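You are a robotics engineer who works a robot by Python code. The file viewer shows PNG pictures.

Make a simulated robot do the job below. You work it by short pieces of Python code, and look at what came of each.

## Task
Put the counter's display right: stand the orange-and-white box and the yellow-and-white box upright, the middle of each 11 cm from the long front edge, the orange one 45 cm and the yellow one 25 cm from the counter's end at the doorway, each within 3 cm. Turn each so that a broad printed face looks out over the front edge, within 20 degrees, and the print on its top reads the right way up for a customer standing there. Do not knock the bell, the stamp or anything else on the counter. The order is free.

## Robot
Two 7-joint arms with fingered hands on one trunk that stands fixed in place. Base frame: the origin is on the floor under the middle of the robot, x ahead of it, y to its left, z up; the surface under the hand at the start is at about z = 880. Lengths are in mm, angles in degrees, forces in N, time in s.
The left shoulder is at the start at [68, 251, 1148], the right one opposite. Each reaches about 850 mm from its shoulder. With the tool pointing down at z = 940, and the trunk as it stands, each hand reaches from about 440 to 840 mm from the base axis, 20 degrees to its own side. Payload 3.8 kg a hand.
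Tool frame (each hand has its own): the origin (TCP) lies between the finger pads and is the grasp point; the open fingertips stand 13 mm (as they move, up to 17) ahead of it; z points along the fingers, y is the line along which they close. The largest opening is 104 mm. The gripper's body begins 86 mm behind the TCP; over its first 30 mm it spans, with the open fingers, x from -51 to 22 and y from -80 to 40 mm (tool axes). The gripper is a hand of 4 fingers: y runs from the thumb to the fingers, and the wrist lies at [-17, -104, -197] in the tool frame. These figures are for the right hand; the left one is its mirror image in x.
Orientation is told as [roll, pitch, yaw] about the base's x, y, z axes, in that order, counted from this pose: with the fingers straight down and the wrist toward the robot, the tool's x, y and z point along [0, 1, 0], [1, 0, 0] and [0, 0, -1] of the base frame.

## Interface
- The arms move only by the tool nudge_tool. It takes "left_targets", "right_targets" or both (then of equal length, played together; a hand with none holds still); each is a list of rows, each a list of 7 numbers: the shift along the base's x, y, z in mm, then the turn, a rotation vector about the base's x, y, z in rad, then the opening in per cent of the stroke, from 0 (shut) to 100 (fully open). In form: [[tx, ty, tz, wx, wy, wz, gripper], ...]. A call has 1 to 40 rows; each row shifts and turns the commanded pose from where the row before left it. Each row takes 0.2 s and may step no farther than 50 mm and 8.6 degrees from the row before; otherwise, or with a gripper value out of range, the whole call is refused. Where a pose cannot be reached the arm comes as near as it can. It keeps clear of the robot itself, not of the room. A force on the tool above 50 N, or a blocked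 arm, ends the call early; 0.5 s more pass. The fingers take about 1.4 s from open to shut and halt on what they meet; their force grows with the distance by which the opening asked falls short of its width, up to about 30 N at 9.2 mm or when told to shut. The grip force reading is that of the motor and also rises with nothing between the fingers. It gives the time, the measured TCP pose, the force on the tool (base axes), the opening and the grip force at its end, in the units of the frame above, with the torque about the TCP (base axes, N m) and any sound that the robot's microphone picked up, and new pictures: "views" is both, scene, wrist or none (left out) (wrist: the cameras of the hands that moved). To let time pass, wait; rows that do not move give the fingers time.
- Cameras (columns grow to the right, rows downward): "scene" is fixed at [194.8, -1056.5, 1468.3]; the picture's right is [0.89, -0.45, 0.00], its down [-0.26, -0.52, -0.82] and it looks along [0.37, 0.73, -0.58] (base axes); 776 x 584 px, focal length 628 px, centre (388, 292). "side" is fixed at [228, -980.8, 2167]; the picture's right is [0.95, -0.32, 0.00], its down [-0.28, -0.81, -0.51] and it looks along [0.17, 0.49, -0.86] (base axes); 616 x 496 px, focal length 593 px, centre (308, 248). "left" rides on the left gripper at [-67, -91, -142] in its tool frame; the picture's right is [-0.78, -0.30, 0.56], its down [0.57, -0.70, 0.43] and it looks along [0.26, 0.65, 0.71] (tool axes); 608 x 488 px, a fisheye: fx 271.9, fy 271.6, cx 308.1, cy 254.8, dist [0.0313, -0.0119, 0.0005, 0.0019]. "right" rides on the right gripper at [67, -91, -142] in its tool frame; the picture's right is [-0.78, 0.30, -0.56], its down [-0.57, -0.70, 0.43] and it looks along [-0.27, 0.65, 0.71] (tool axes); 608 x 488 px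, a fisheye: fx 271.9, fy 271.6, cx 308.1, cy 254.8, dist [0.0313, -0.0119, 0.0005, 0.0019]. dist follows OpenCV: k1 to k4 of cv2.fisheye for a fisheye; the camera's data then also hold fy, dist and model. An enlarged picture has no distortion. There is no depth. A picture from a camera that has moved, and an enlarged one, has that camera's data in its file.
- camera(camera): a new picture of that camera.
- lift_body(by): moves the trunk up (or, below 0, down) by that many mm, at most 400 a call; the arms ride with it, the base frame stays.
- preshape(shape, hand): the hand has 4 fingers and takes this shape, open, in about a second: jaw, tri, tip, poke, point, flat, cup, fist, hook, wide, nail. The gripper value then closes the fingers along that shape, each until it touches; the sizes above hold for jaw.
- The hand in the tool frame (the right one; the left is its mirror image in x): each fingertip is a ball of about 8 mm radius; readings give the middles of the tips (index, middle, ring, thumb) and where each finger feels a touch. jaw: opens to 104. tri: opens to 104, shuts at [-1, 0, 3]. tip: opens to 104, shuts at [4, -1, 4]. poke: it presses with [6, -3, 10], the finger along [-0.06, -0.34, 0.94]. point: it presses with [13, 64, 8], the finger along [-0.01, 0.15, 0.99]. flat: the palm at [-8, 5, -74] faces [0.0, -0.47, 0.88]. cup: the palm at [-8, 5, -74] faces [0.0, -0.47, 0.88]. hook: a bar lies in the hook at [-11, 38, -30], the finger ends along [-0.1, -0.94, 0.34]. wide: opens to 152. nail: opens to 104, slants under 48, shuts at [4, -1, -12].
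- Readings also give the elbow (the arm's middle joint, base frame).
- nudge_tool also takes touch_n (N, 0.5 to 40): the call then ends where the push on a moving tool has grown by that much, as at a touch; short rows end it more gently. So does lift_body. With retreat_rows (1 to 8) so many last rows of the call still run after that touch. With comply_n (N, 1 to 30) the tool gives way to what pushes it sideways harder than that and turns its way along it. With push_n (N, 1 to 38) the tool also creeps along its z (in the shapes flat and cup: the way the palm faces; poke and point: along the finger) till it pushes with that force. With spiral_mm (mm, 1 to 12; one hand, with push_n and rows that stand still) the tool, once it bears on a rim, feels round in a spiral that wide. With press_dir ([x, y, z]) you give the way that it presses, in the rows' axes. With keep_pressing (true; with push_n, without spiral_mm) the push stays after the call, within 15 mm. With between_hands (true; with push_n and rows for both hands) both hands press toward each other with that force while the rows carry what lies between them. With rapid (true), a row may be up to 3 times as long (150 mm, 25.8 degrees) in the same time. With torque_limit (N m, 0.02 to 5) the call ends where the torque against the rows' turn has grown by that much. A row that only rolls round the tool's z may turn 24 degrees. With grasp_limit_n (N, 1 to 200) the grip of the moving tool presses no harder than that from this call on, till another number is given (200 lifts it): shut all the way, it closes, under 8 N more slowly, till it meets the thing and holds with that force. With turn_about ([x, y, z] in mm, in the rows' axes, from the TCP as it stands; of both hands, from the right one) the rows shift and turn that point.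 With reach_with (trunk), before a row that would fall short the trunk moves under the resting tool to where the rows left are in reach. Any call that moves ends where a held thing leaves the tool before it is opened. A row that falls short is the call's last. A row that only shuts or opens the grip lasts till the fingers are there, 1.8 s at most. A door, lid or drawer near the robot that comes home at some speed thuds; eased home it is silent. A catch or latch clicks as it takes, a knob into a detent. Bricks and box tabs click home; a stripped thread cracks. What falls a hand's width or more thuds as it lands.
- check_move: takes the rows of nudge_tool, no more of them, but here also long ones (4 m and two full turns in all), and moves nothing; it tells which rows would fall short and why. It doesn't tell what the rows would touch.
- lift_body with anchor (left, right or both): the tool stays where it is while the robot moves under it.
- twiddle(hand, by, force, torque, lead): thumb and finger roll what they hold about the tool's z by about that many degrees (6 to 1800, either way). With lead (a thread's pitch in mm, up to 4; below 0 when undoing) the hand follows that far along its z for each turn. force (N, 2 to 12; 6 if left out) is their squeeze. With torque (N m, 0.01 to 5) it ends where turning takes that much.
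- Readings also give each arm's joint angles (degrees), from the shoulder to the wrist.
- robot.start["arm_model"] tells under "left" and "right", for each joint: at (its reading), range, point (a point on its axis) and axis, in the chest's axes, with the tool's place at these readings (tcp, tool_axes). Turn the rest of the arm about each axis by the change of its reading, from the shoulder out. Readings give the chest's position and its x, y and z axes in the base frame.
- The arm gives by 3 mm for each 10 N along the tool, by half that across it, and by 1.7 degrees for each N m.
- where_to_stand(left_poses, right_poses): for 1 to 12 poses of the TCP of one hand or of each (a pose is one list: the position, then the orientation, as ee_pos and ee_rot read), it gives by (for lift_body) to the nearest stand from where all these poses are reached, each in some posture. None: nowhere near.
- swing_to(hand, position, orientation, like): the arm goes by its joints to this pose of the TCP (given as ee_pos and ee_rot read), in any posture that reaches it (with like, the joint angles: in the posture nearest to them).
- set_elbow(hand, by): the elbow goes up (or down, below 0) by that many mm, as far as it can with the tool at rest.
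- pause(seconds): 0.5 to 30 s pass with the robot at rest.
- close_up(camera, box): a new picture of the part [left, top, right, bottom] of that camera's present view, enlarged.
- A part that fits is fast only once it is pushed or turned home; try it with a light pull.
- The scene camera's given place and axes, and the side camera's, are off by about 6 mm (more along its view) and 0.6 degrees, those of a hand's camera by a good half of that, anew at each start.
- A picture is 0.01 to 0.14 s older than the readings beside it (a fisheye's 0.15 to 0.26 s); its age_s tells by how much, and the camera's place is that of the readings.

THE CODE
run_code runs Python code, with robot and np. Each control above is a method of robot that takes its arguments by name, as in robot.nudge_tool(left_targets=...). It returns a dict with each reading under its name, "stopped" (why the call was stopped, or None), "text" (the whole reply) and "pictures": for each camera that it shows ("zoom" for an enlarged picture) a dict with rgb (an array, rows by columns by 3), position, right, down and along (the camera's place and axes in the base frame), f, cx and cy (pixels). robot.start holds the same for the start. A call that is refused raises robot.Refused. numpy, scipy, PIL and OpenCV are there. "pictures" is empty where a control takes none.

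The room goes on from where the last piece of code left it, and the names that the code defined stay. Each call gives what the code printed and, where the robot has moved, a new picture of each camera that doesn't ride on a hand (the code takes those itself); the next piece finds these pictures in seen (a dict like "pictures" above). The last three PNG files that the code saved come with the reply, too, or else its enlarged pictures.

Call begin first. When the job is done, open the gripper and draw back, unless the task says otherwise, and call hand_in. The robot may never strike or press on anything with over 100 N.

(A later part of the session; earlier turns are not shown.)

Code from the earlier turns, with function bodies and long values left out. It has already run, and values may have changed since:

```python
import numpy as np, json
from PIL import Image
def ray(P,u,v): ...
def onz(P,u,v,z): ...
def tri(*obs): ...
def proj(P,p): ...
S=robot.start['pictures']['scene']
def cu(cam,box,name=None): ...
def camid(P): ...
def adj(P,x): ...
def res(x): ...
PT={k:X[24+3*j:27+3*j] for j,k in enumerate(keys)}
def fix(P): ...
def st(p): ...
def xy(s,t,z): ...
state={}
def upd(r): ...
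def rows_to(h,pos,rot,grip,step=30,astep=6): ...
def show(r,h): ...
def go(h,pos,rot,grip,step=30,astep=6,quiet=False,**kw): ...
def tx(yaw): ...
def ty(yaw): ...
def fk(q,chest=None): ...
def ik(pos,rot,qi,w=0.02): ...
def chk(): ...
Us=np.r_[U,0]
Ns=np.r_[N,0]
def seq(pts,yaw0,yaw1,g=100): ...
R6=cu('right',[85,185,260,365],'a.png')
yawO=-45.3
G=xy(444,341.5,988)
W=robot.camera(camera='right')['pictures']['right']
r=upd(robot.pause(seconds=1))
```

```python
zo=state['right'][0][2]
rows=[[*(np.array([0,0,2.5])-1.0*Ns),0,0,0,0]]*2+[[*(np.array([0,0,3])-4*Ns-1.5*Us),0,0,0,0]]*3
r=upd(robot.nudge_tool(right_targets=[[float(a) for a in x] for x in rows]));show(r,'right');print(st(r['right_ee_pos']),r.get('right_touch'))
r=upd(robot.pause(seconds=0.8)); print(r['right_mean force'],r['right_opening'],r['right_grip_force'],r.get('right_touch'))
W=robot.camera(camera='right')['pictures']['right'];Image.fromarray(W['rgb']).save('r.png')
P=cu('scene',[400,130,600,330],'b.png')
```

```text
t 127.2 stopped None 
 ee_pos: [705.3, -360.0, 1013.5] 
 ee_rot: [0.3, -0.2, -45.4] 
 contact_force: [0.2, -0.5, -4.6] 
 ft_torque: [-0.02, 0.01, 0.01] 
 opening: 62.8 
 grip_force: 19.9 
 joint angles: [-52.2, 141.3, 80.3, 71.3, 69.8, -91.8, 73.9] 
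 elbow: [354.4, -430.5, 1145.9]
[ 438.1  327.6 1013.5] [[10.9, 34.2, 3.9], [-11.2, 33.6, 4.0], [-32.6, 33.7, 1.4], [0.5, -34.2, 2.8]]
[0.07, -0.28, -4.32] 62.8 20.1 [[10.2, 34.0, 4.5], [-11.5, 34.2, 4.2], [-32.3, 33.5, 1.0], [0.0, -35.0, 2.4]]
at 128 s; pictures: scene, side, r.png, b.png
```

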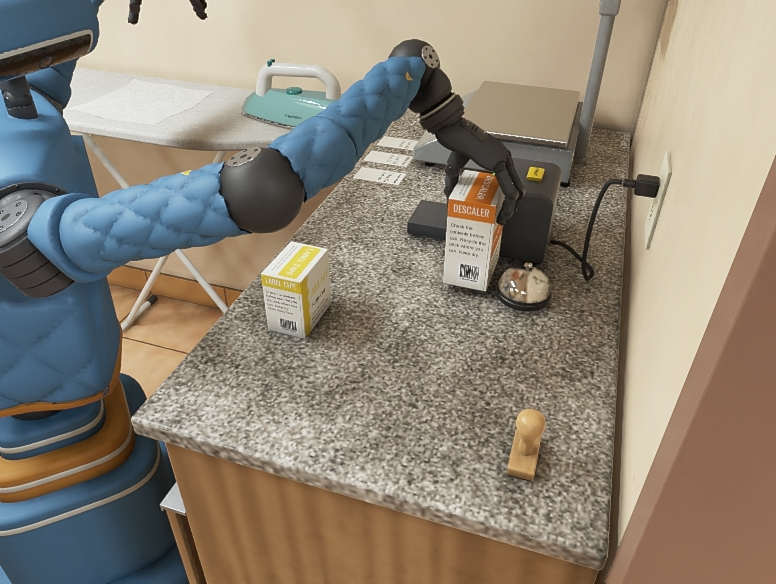

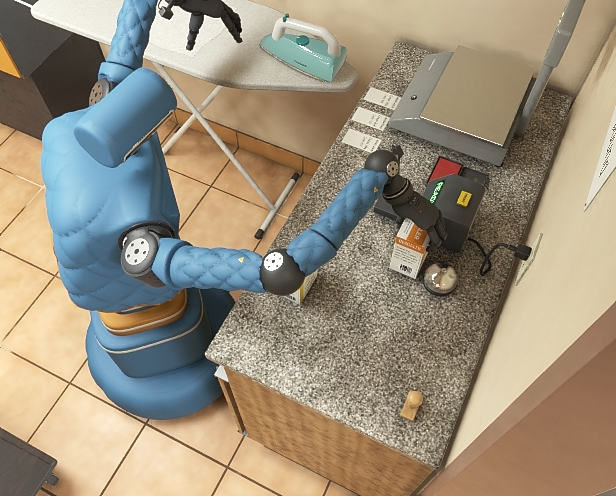

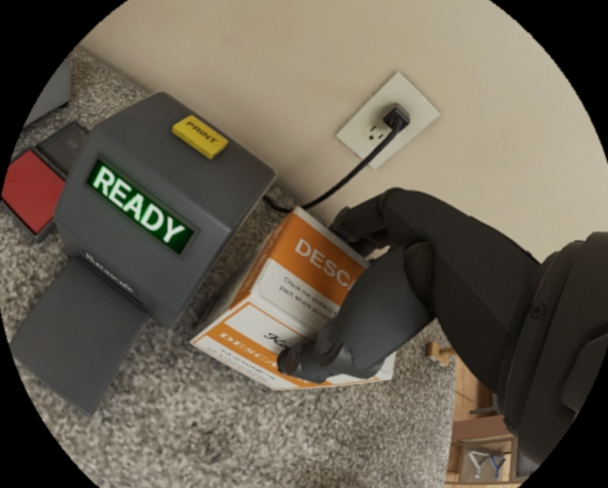

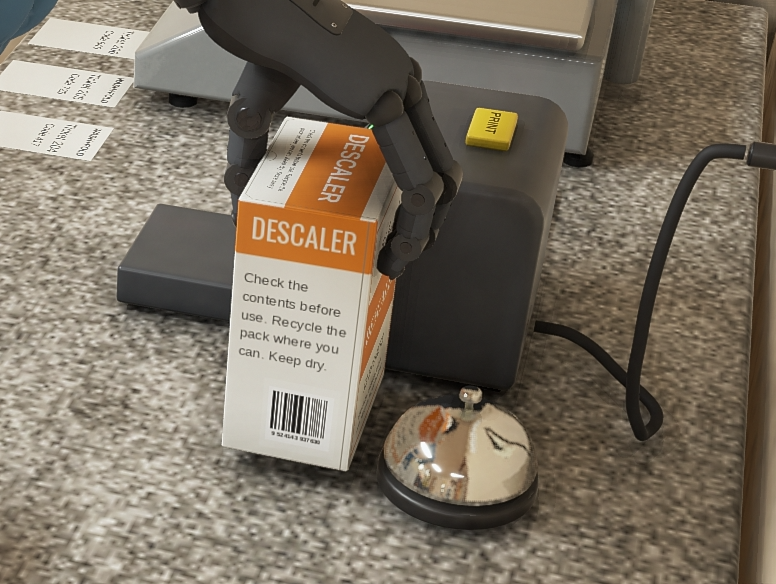

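```python
for s_,t_ in((438,270),(438,210),(442,155),(454.5,110)):
    r=go('right',xy(s_,t_,zo+13),[0,0,yawO],0,step=7,quiet=True)
    print(r['stopped'],st(r['right_ee_pos']),r['right_ee_rot'],r['right_contact_force'],r['right_opening'],r['right_grip_force'],r['right_elbow'],r['right_joint angles'])
    if r['stopped'] or r['right_elbow'][2]<1085: break
W=robot.camera(camera='right')['pictures']['right'];Image.fromarray(W['rgb']).save('r.png')
P=cu('scene',[240,110,460,330],'b.png')
```

```text
None [ 439.9  268.9 1010.4] [-0.2, -0.1, -45.4] [0.2, -0.4, -4.4] 62.8 19.8 [342.3, -435.7, 1158.8] [-48.2, 140.1, 77.3, 84.4, 73.4, -95.8, 84.3]
None [ 436.1  210.4 1013.4] [-0.2, -0.1, -45.4] [-0.3, 0.5, -4.1] 62.8 19.9 [333.7, -435.5, 1173.9] [-44.5, 140.1, 75.9, 95.5, 77.5, -99.5, 94.3]
None [ 444.3  154.4 1013.9] [0.3, 0.0, -45.4] [0.4, 0.3, -4.4] 62.8 20.0 [336.0, -423.9, 1182.9] [-42.7, 142.6, 76.9, 102.7, 81.6, -102.4, 103.4]
None [ 453.4  112.2 1011.7] [0.2, 0.0, -45.4] [0.4, 0.1, -4.6] 62.8 19.7 [347.4, -403.3, 1185.1] [-43.7, 146.4, 80.4, 105.8, 83.9, -106.1, 110.3]
at 136 s; pictures: scene, side, r.png, b.png
```

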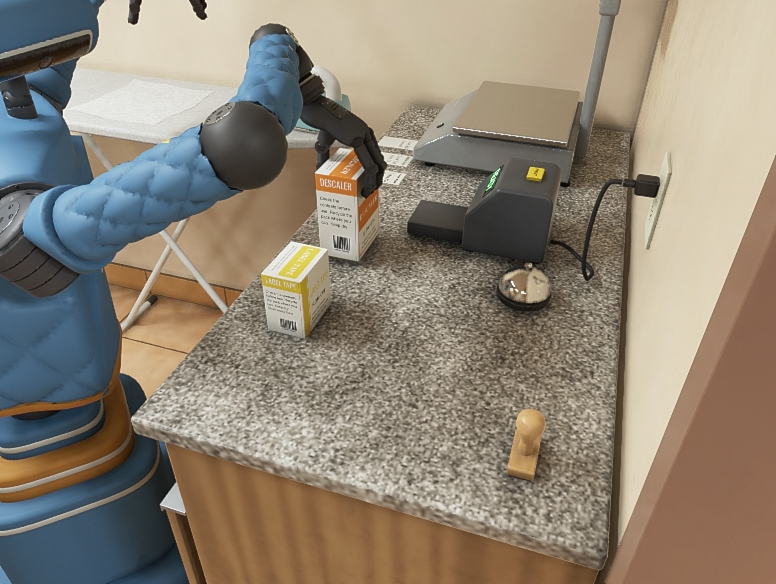

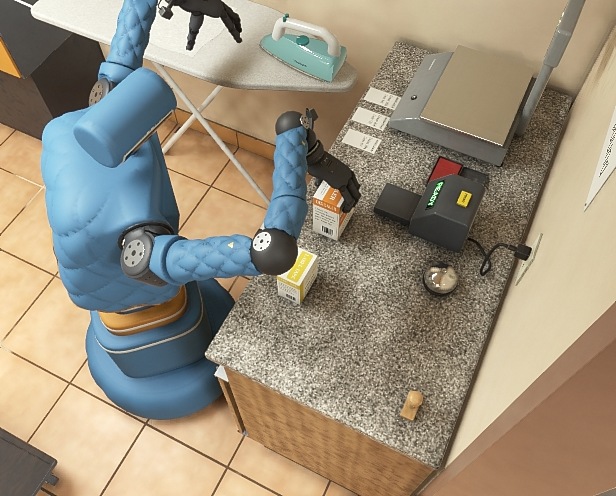

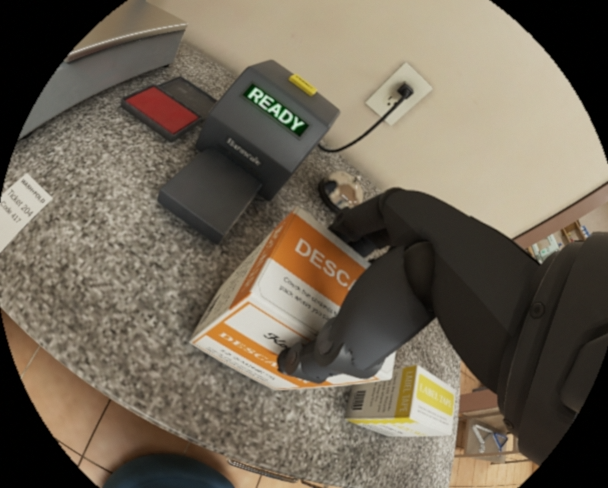

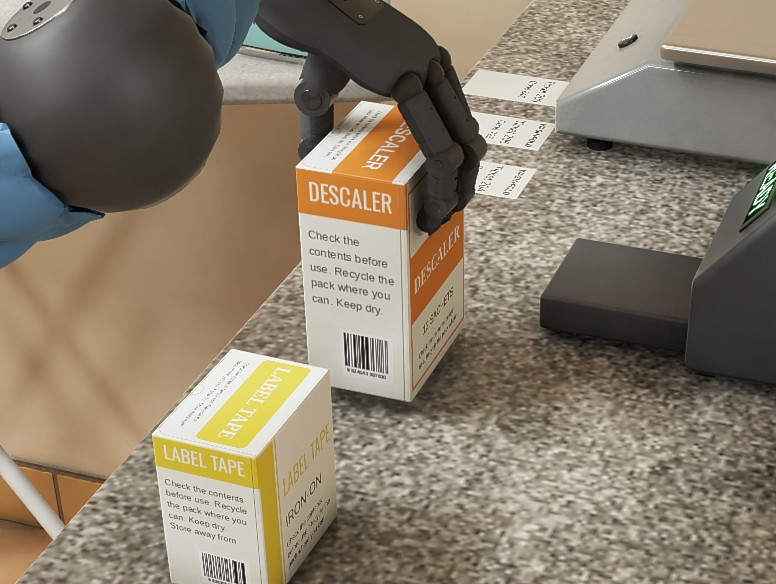

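```python
r=go('right',xy(454,110,zo+6),[0,0,yawO],0,step=3,quiet=True)
r=upd(robot.nudge_tool(right_targets=[[0,0,-1.5,0,0,0,0]]*8,touch_n=5));show(r,'right')
r=upd(robot.pause(seconds=0.6)); print(r['right_mean force'],st(r['right_ee_pos']),r['right_opening'])
print(seq([xy(452,110,1030),xy(430,110,1060),xy(380,110,1085),xy(300,130,1110)],yawO,yawO))
P=cu('scene',[240,110,460,330],'b.png')
```

```text
t 139.4 stopped stopped in row 7 (right hand): the force on the tool changed by as much as was asked; the commanded pose now lies on the row's line, as far along as the tool got 
 ee_pos: [560.2, -193.4, 998.7] 
 ee_rot: [-0.3, 0.0, -45.4] 
 contact_force: [-1.0, 0.2, -3.7] 
 ft_torque: [0.01, 0.01, 0.0] 
 opening: 60.9 
 grip_force: 19.9 
 joint angles: [-45.9, 146.5, 80.9, 107.0, 82.7, -106.5, 111.6] 
 elbow: [353.2, -405.2, 1183.3]
[0.19, 0.11, -3.75] [452.1 107.2 998.8] 60.5
every row is in reach
right fingertips at the last pose, as now bent (base frame): [[505.0, -338.0, 1107.0], [490.0, -353.0, 1107.0], [475.0, -369.0, 1110.0], [442.0, -289.0, 1108.0]]
at 140 s; pictures: scene, side, b.png
```

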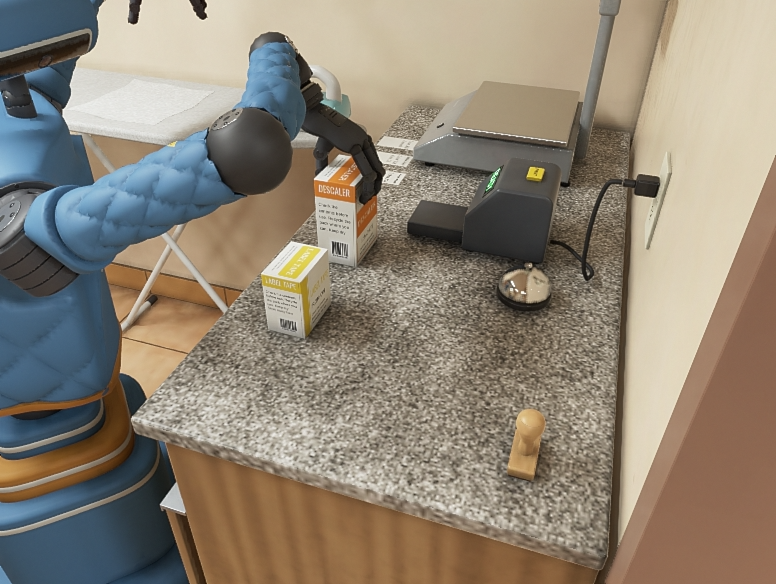

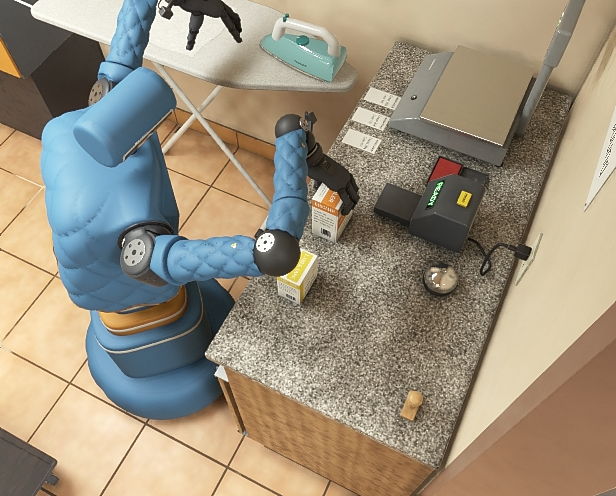

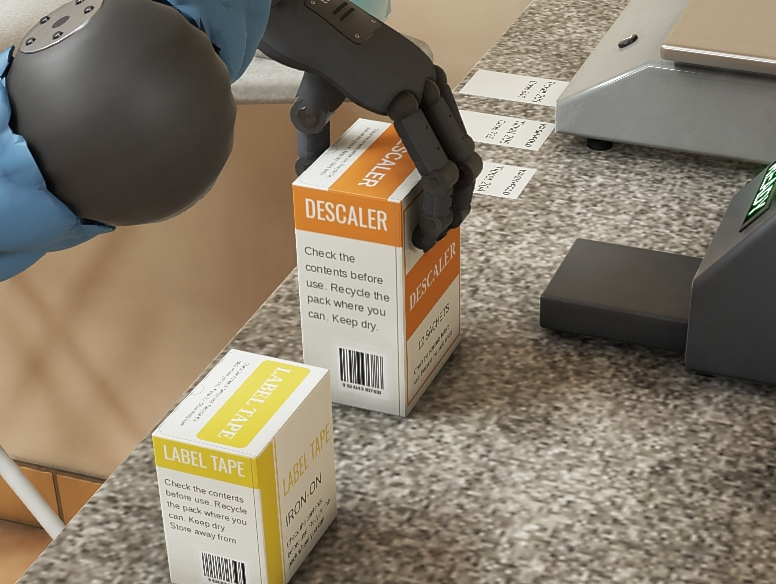

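```python
for i in range(4):
    r=upd(robot.nudge_tool(right_targets=[[0,0,-1.0,0,0,0,0],[0,0,0,0,0,0,0],[0,0,0,0,0,0,0],[0,0,0,0,0,0,0]]))
    print(r['stopped'],r['right_mean force'],st(r['right_ee_pos']),r['right_opening'],r.get('right_touch'))
    if r['right_mean force'][2]>-0.8 or r['stopped']:break
if r['right_mean force'][2]>-0.8:
    r=upd(robot.nudge_tool(right_targets=[[0,0,0,0,0,0,72]]))
    r=upd(robot.nudge_tool(right_targets=[[0,0,0,0,0,0,100]],views='wrist'));show(r,'right');print(r['right_fingertips'],r.get('right_touch'))
    Image.fromarray(r['pictures']['right']['rgb']).save('r.png')
P=cu('scene',[240,110,460,330],'b.png')
```

```text
None [-0.24, -0.45, -2.57] [452.7 107.2 998.5] 60.7 [[9.9, 34.9, 4.2], [-10.3, 33.9, 4.4], [-32.8, 34.3, 0.8], [0.7, -34.7, 3.8]]
None [0.2, 1.3, 0.6] [451.9 107.4 998.3] 60.4 [[10.5, 34.2, 4.0], [-11.1, 34.3, 4.1], [-33.1, 34.5, 1.2], [0.1, -34.7, 3.7]]
t 145.5 stopped None 
 ee_pos: [562.0, -195.0, 998.9] 
 ee_rot: [-0.4, 0.1, -45.1] 
 contact_force: [-0.5, 0.3, 0.8] 
 ft_torque: [0.01, -0.04, -0.01] 
 opening: 102.1 
 grip_force: 0.1 
 joint angles: [-45.1, 146.4, 79.7, 107.1, 83.2, -105.5, 111.4] 
 elbow: [349.8, -405.9, 1183.4]
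[[12.0, 58.3, 3.0], [-11.0, 59.3, 4.2], [-35.4, 59.2, 0.0], [-0.6, -59.8, 1.3]] None
at 146 s; pictures: scene, side, r.png, b.png
```

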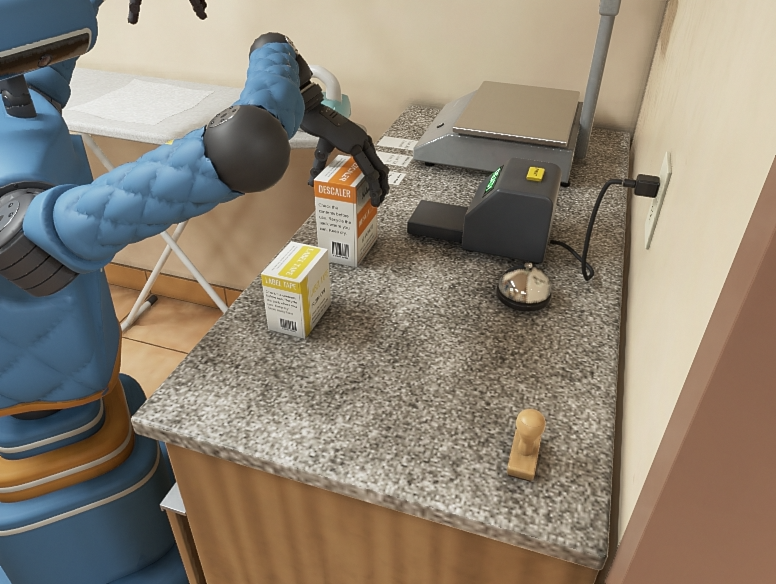

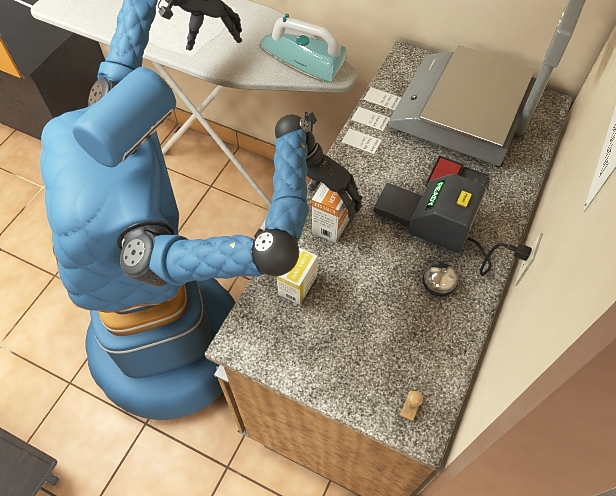

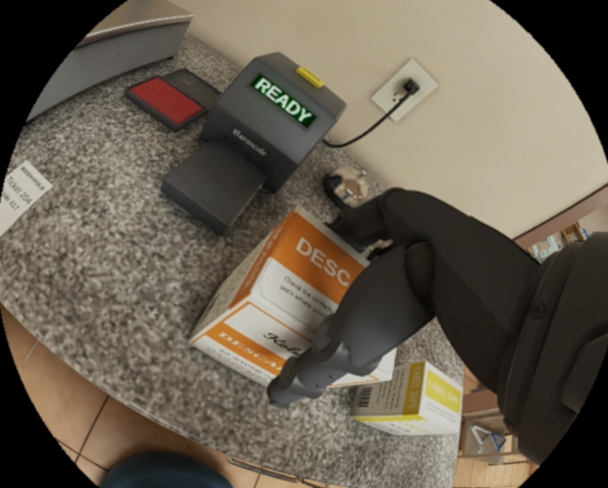

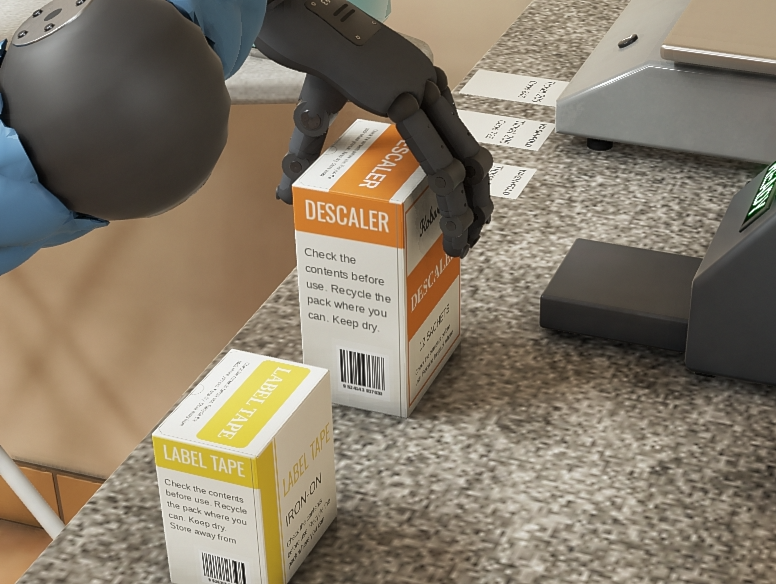

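```python
for pt,stp in((xy(450,108,1028),6),(xy(428,108,1058),7),(xy(380,108,1085),12),(xy(320,110,1105),15)):
    r=go('right',pt,[0,0,yawO],100,step=stp,quiet=True,touch_n=4)
    print(r['stopped'],st(r['right_ee_pos']),r['right_ee_rot'],r['right_elbow'],r.get('right_touch'))
    if r['stopped']:break
W=robot.camera(camera='right')['pictures']['right'];Image.fromarray(W['rgb']).save('r.png')
R7=cu('right',[70,170,260,370],'a.png')
```

```text
None [ 450.8  106.9 1027.9] [0.1, 0.2, -45.4] [350.4, -404.6, 1184.4] None
None [ 428.4  109.3 1055.2] [0.0, 0.1, -45.1] [316.9, -410.7, 1222.9] None
None [ 379.2  106.1 1086.8] [-0.1, 0.1, -45.1] [274.2, -440.5, 1245.6] None
None [ 320.9  109.3 1103.2] [0.1, -0.3, -45.6] [218.2, -471.9, 1245.6] None
at 155 s; pictures: scene, side, r.png, a.png
```

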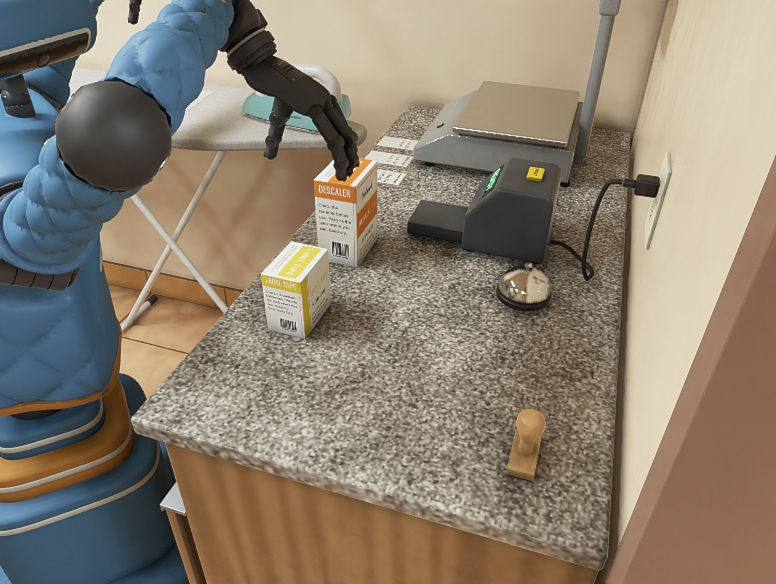

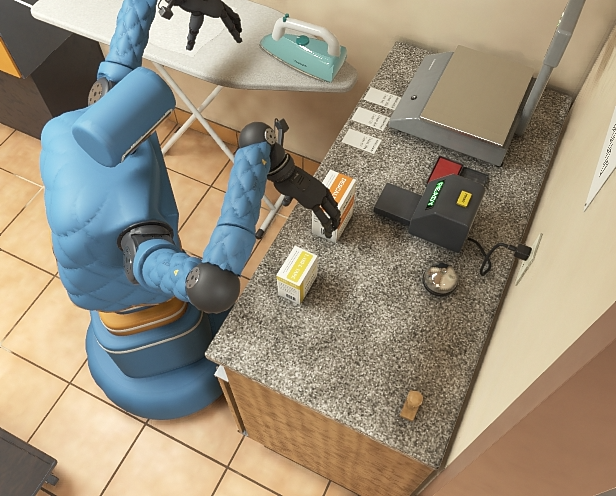

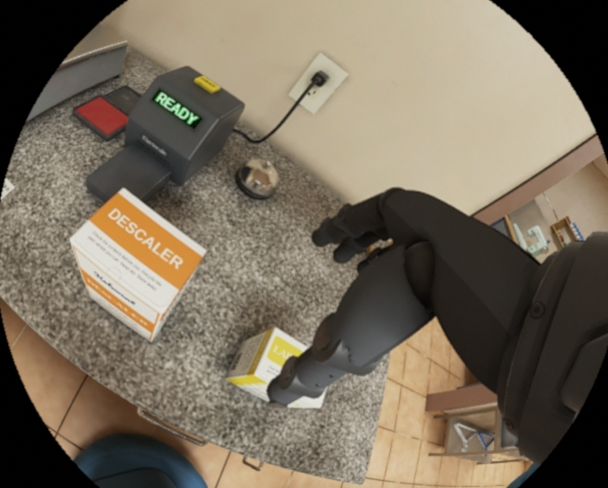

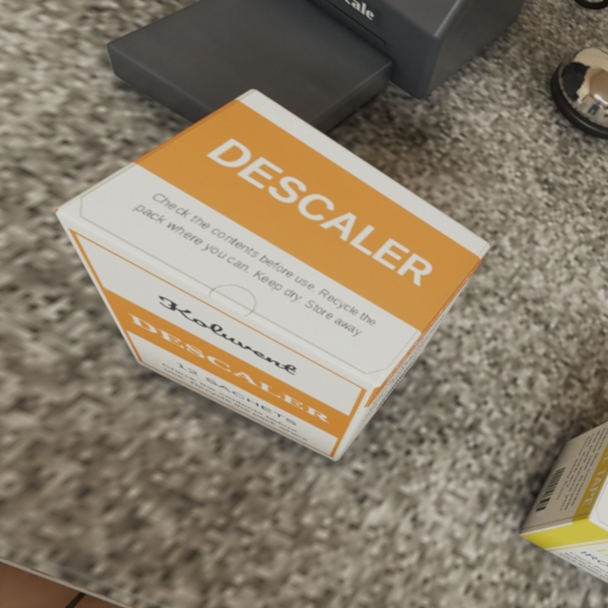

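```python
q=[st(onz(R7,u,v,1031)) for u,v in[(375,390),(489,245),(253,89),(55,212)]];print(q,np.mean(q,0))
print('edge',[st(onz(W,u,v,882.5)) for u,v in[(363,484),(10,304),(140,408),(386,380)]])
print(robot.check_move(right_targets=rows_to('right',[400,-470,1130],[0,0,-10],100,20,5))['text'])
r=go('right',[400,-470,1130],[0,0,-10],100,step=20,astep=5)
Z8=cu('scene',[230,130,430,350],'a.png')
Z9=cu('side',[255,150,415,320],'b.png')
now=robot.camera(camera='scene')['pictures']['scene']
Image.fromarray(np.hstack([S['rgb'][60:500,340:700],now['rgb'][60:500,340:700]])).save('c.png')
```

```text
[array([ 398.1,   73.5, 1031. ]), array([ 398.3,  143.8, 1031. ]), array([ 498.1,  144.6, 1031. ]), array([ 498. ,   74.7, 1031. ])] [ 448.1  109.1 1031. ]
edge [array([ -0.2,  -2. , 882.5]), array([582.1,  -5. , 882.5]), array([372.2,  -6.5, 882.5]), array([  1. , 203.3, 882.5])]
every row is in reach
right fingertips at the last pose, as now bent (base frame): [[461.0, -470.0, 1130.0], [457.0, -493.0, 1128.0], [454.0, -516.0, 1132.0], [342.0, -461.0, 1130.0]]
t 157.7 stopped None 
 ee_pos: [401.0, -470.6, 1132.4] 
 ee_rot: [0.2, 0.1, -9.6] 
 contact_force: [0.2, -0.3, -0.1] 
 ft_torque: [-0.01, 0.0, -0.01] 
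 opening: 100.4 
 grip_force: 0.1 
 joint angles: [10.6, 96.8, 57.4, 109.2, 95.8, -107.4, 32.3] 
 elbow: [123.6, -570.1, 1102.8]
at 158 s; pictures: scene, side, a.png, b.png, c.png
```

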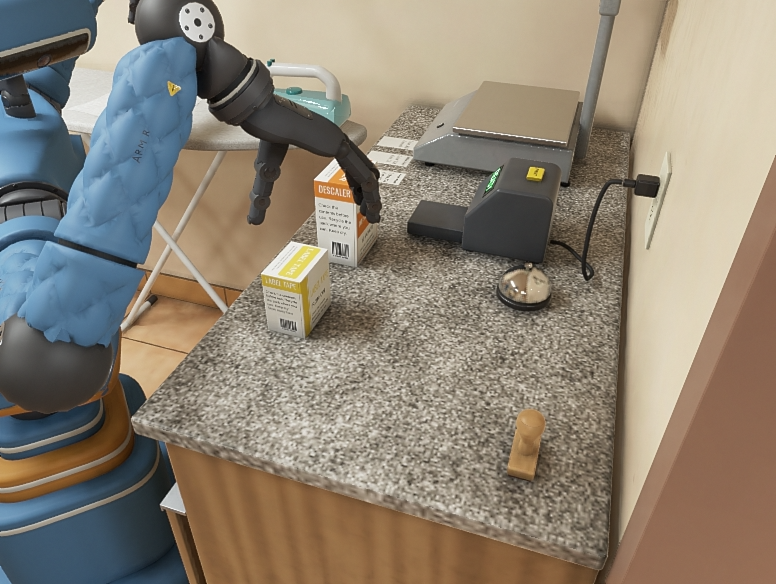

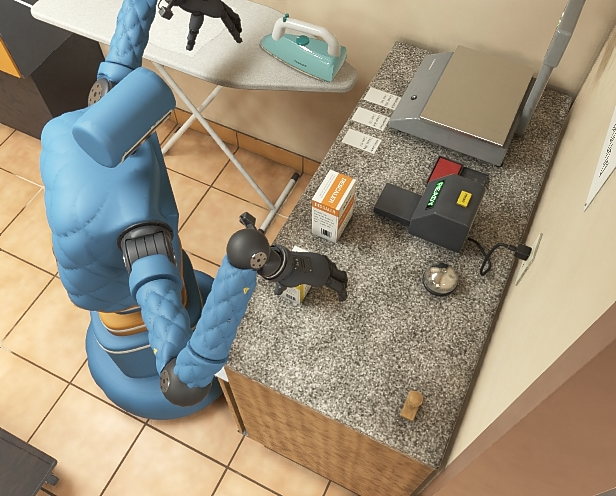

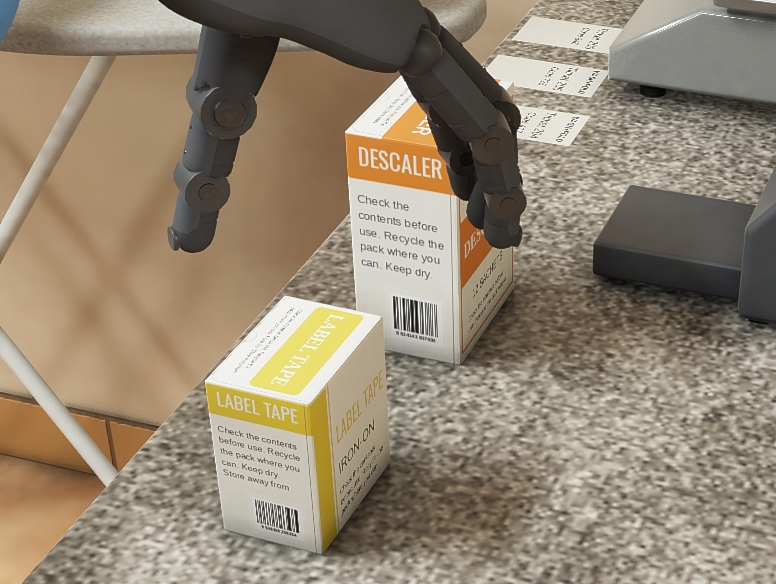

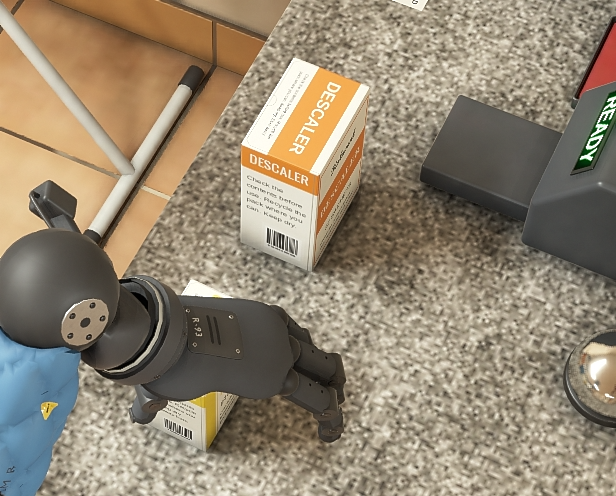

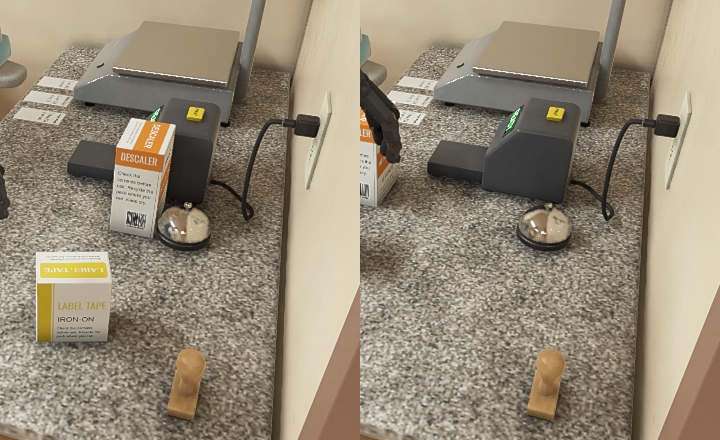

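```python
r=upd(robot.lift_body(by=100));show(r,'right');print(r['left_ee_pos'])
```

```text
t 159.4 stopped None 
 ee_pos: [402.6, -473.1, 1229.7] 
 ee_rot: [0.1, -0.1, -9.9] 
 contact_force: [0.0, -0.1, 0.7] 
 ft_torque: [-0.01, 0.05, 0.01] 
 opening: 100.4 
 grip_force: 0.1 
 joint angles: [22.1, 105.9, 28.0, 105.5, 100.0, -92.8, 30.1] 
 elbow: [68.3, -557.0, 1249.1]
[389.3, 201.5, 1294.0]
at 159 s; pictures: scene, side
```

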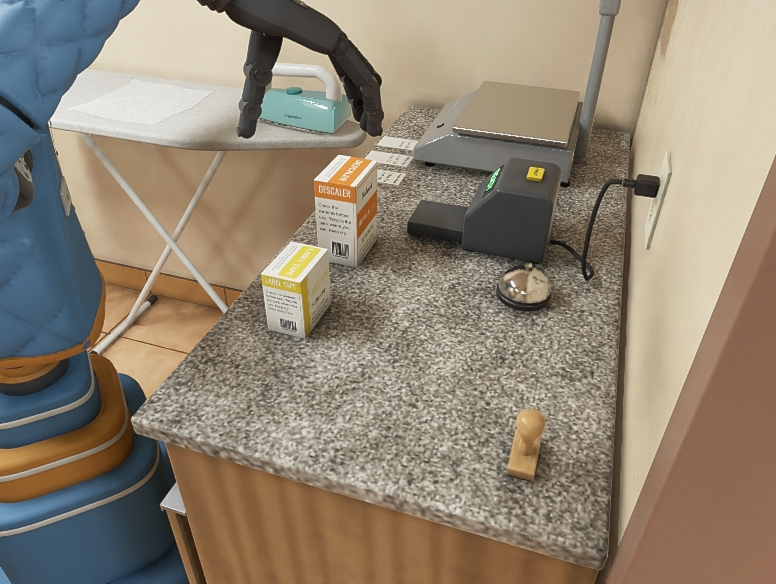

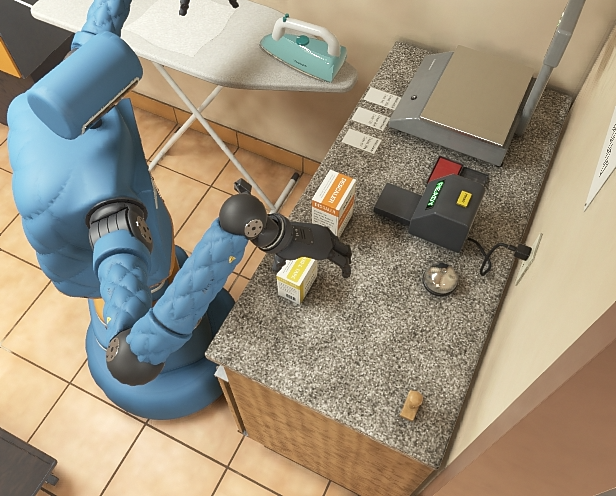

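Request:
hand_in()

```text
Handed in.
```

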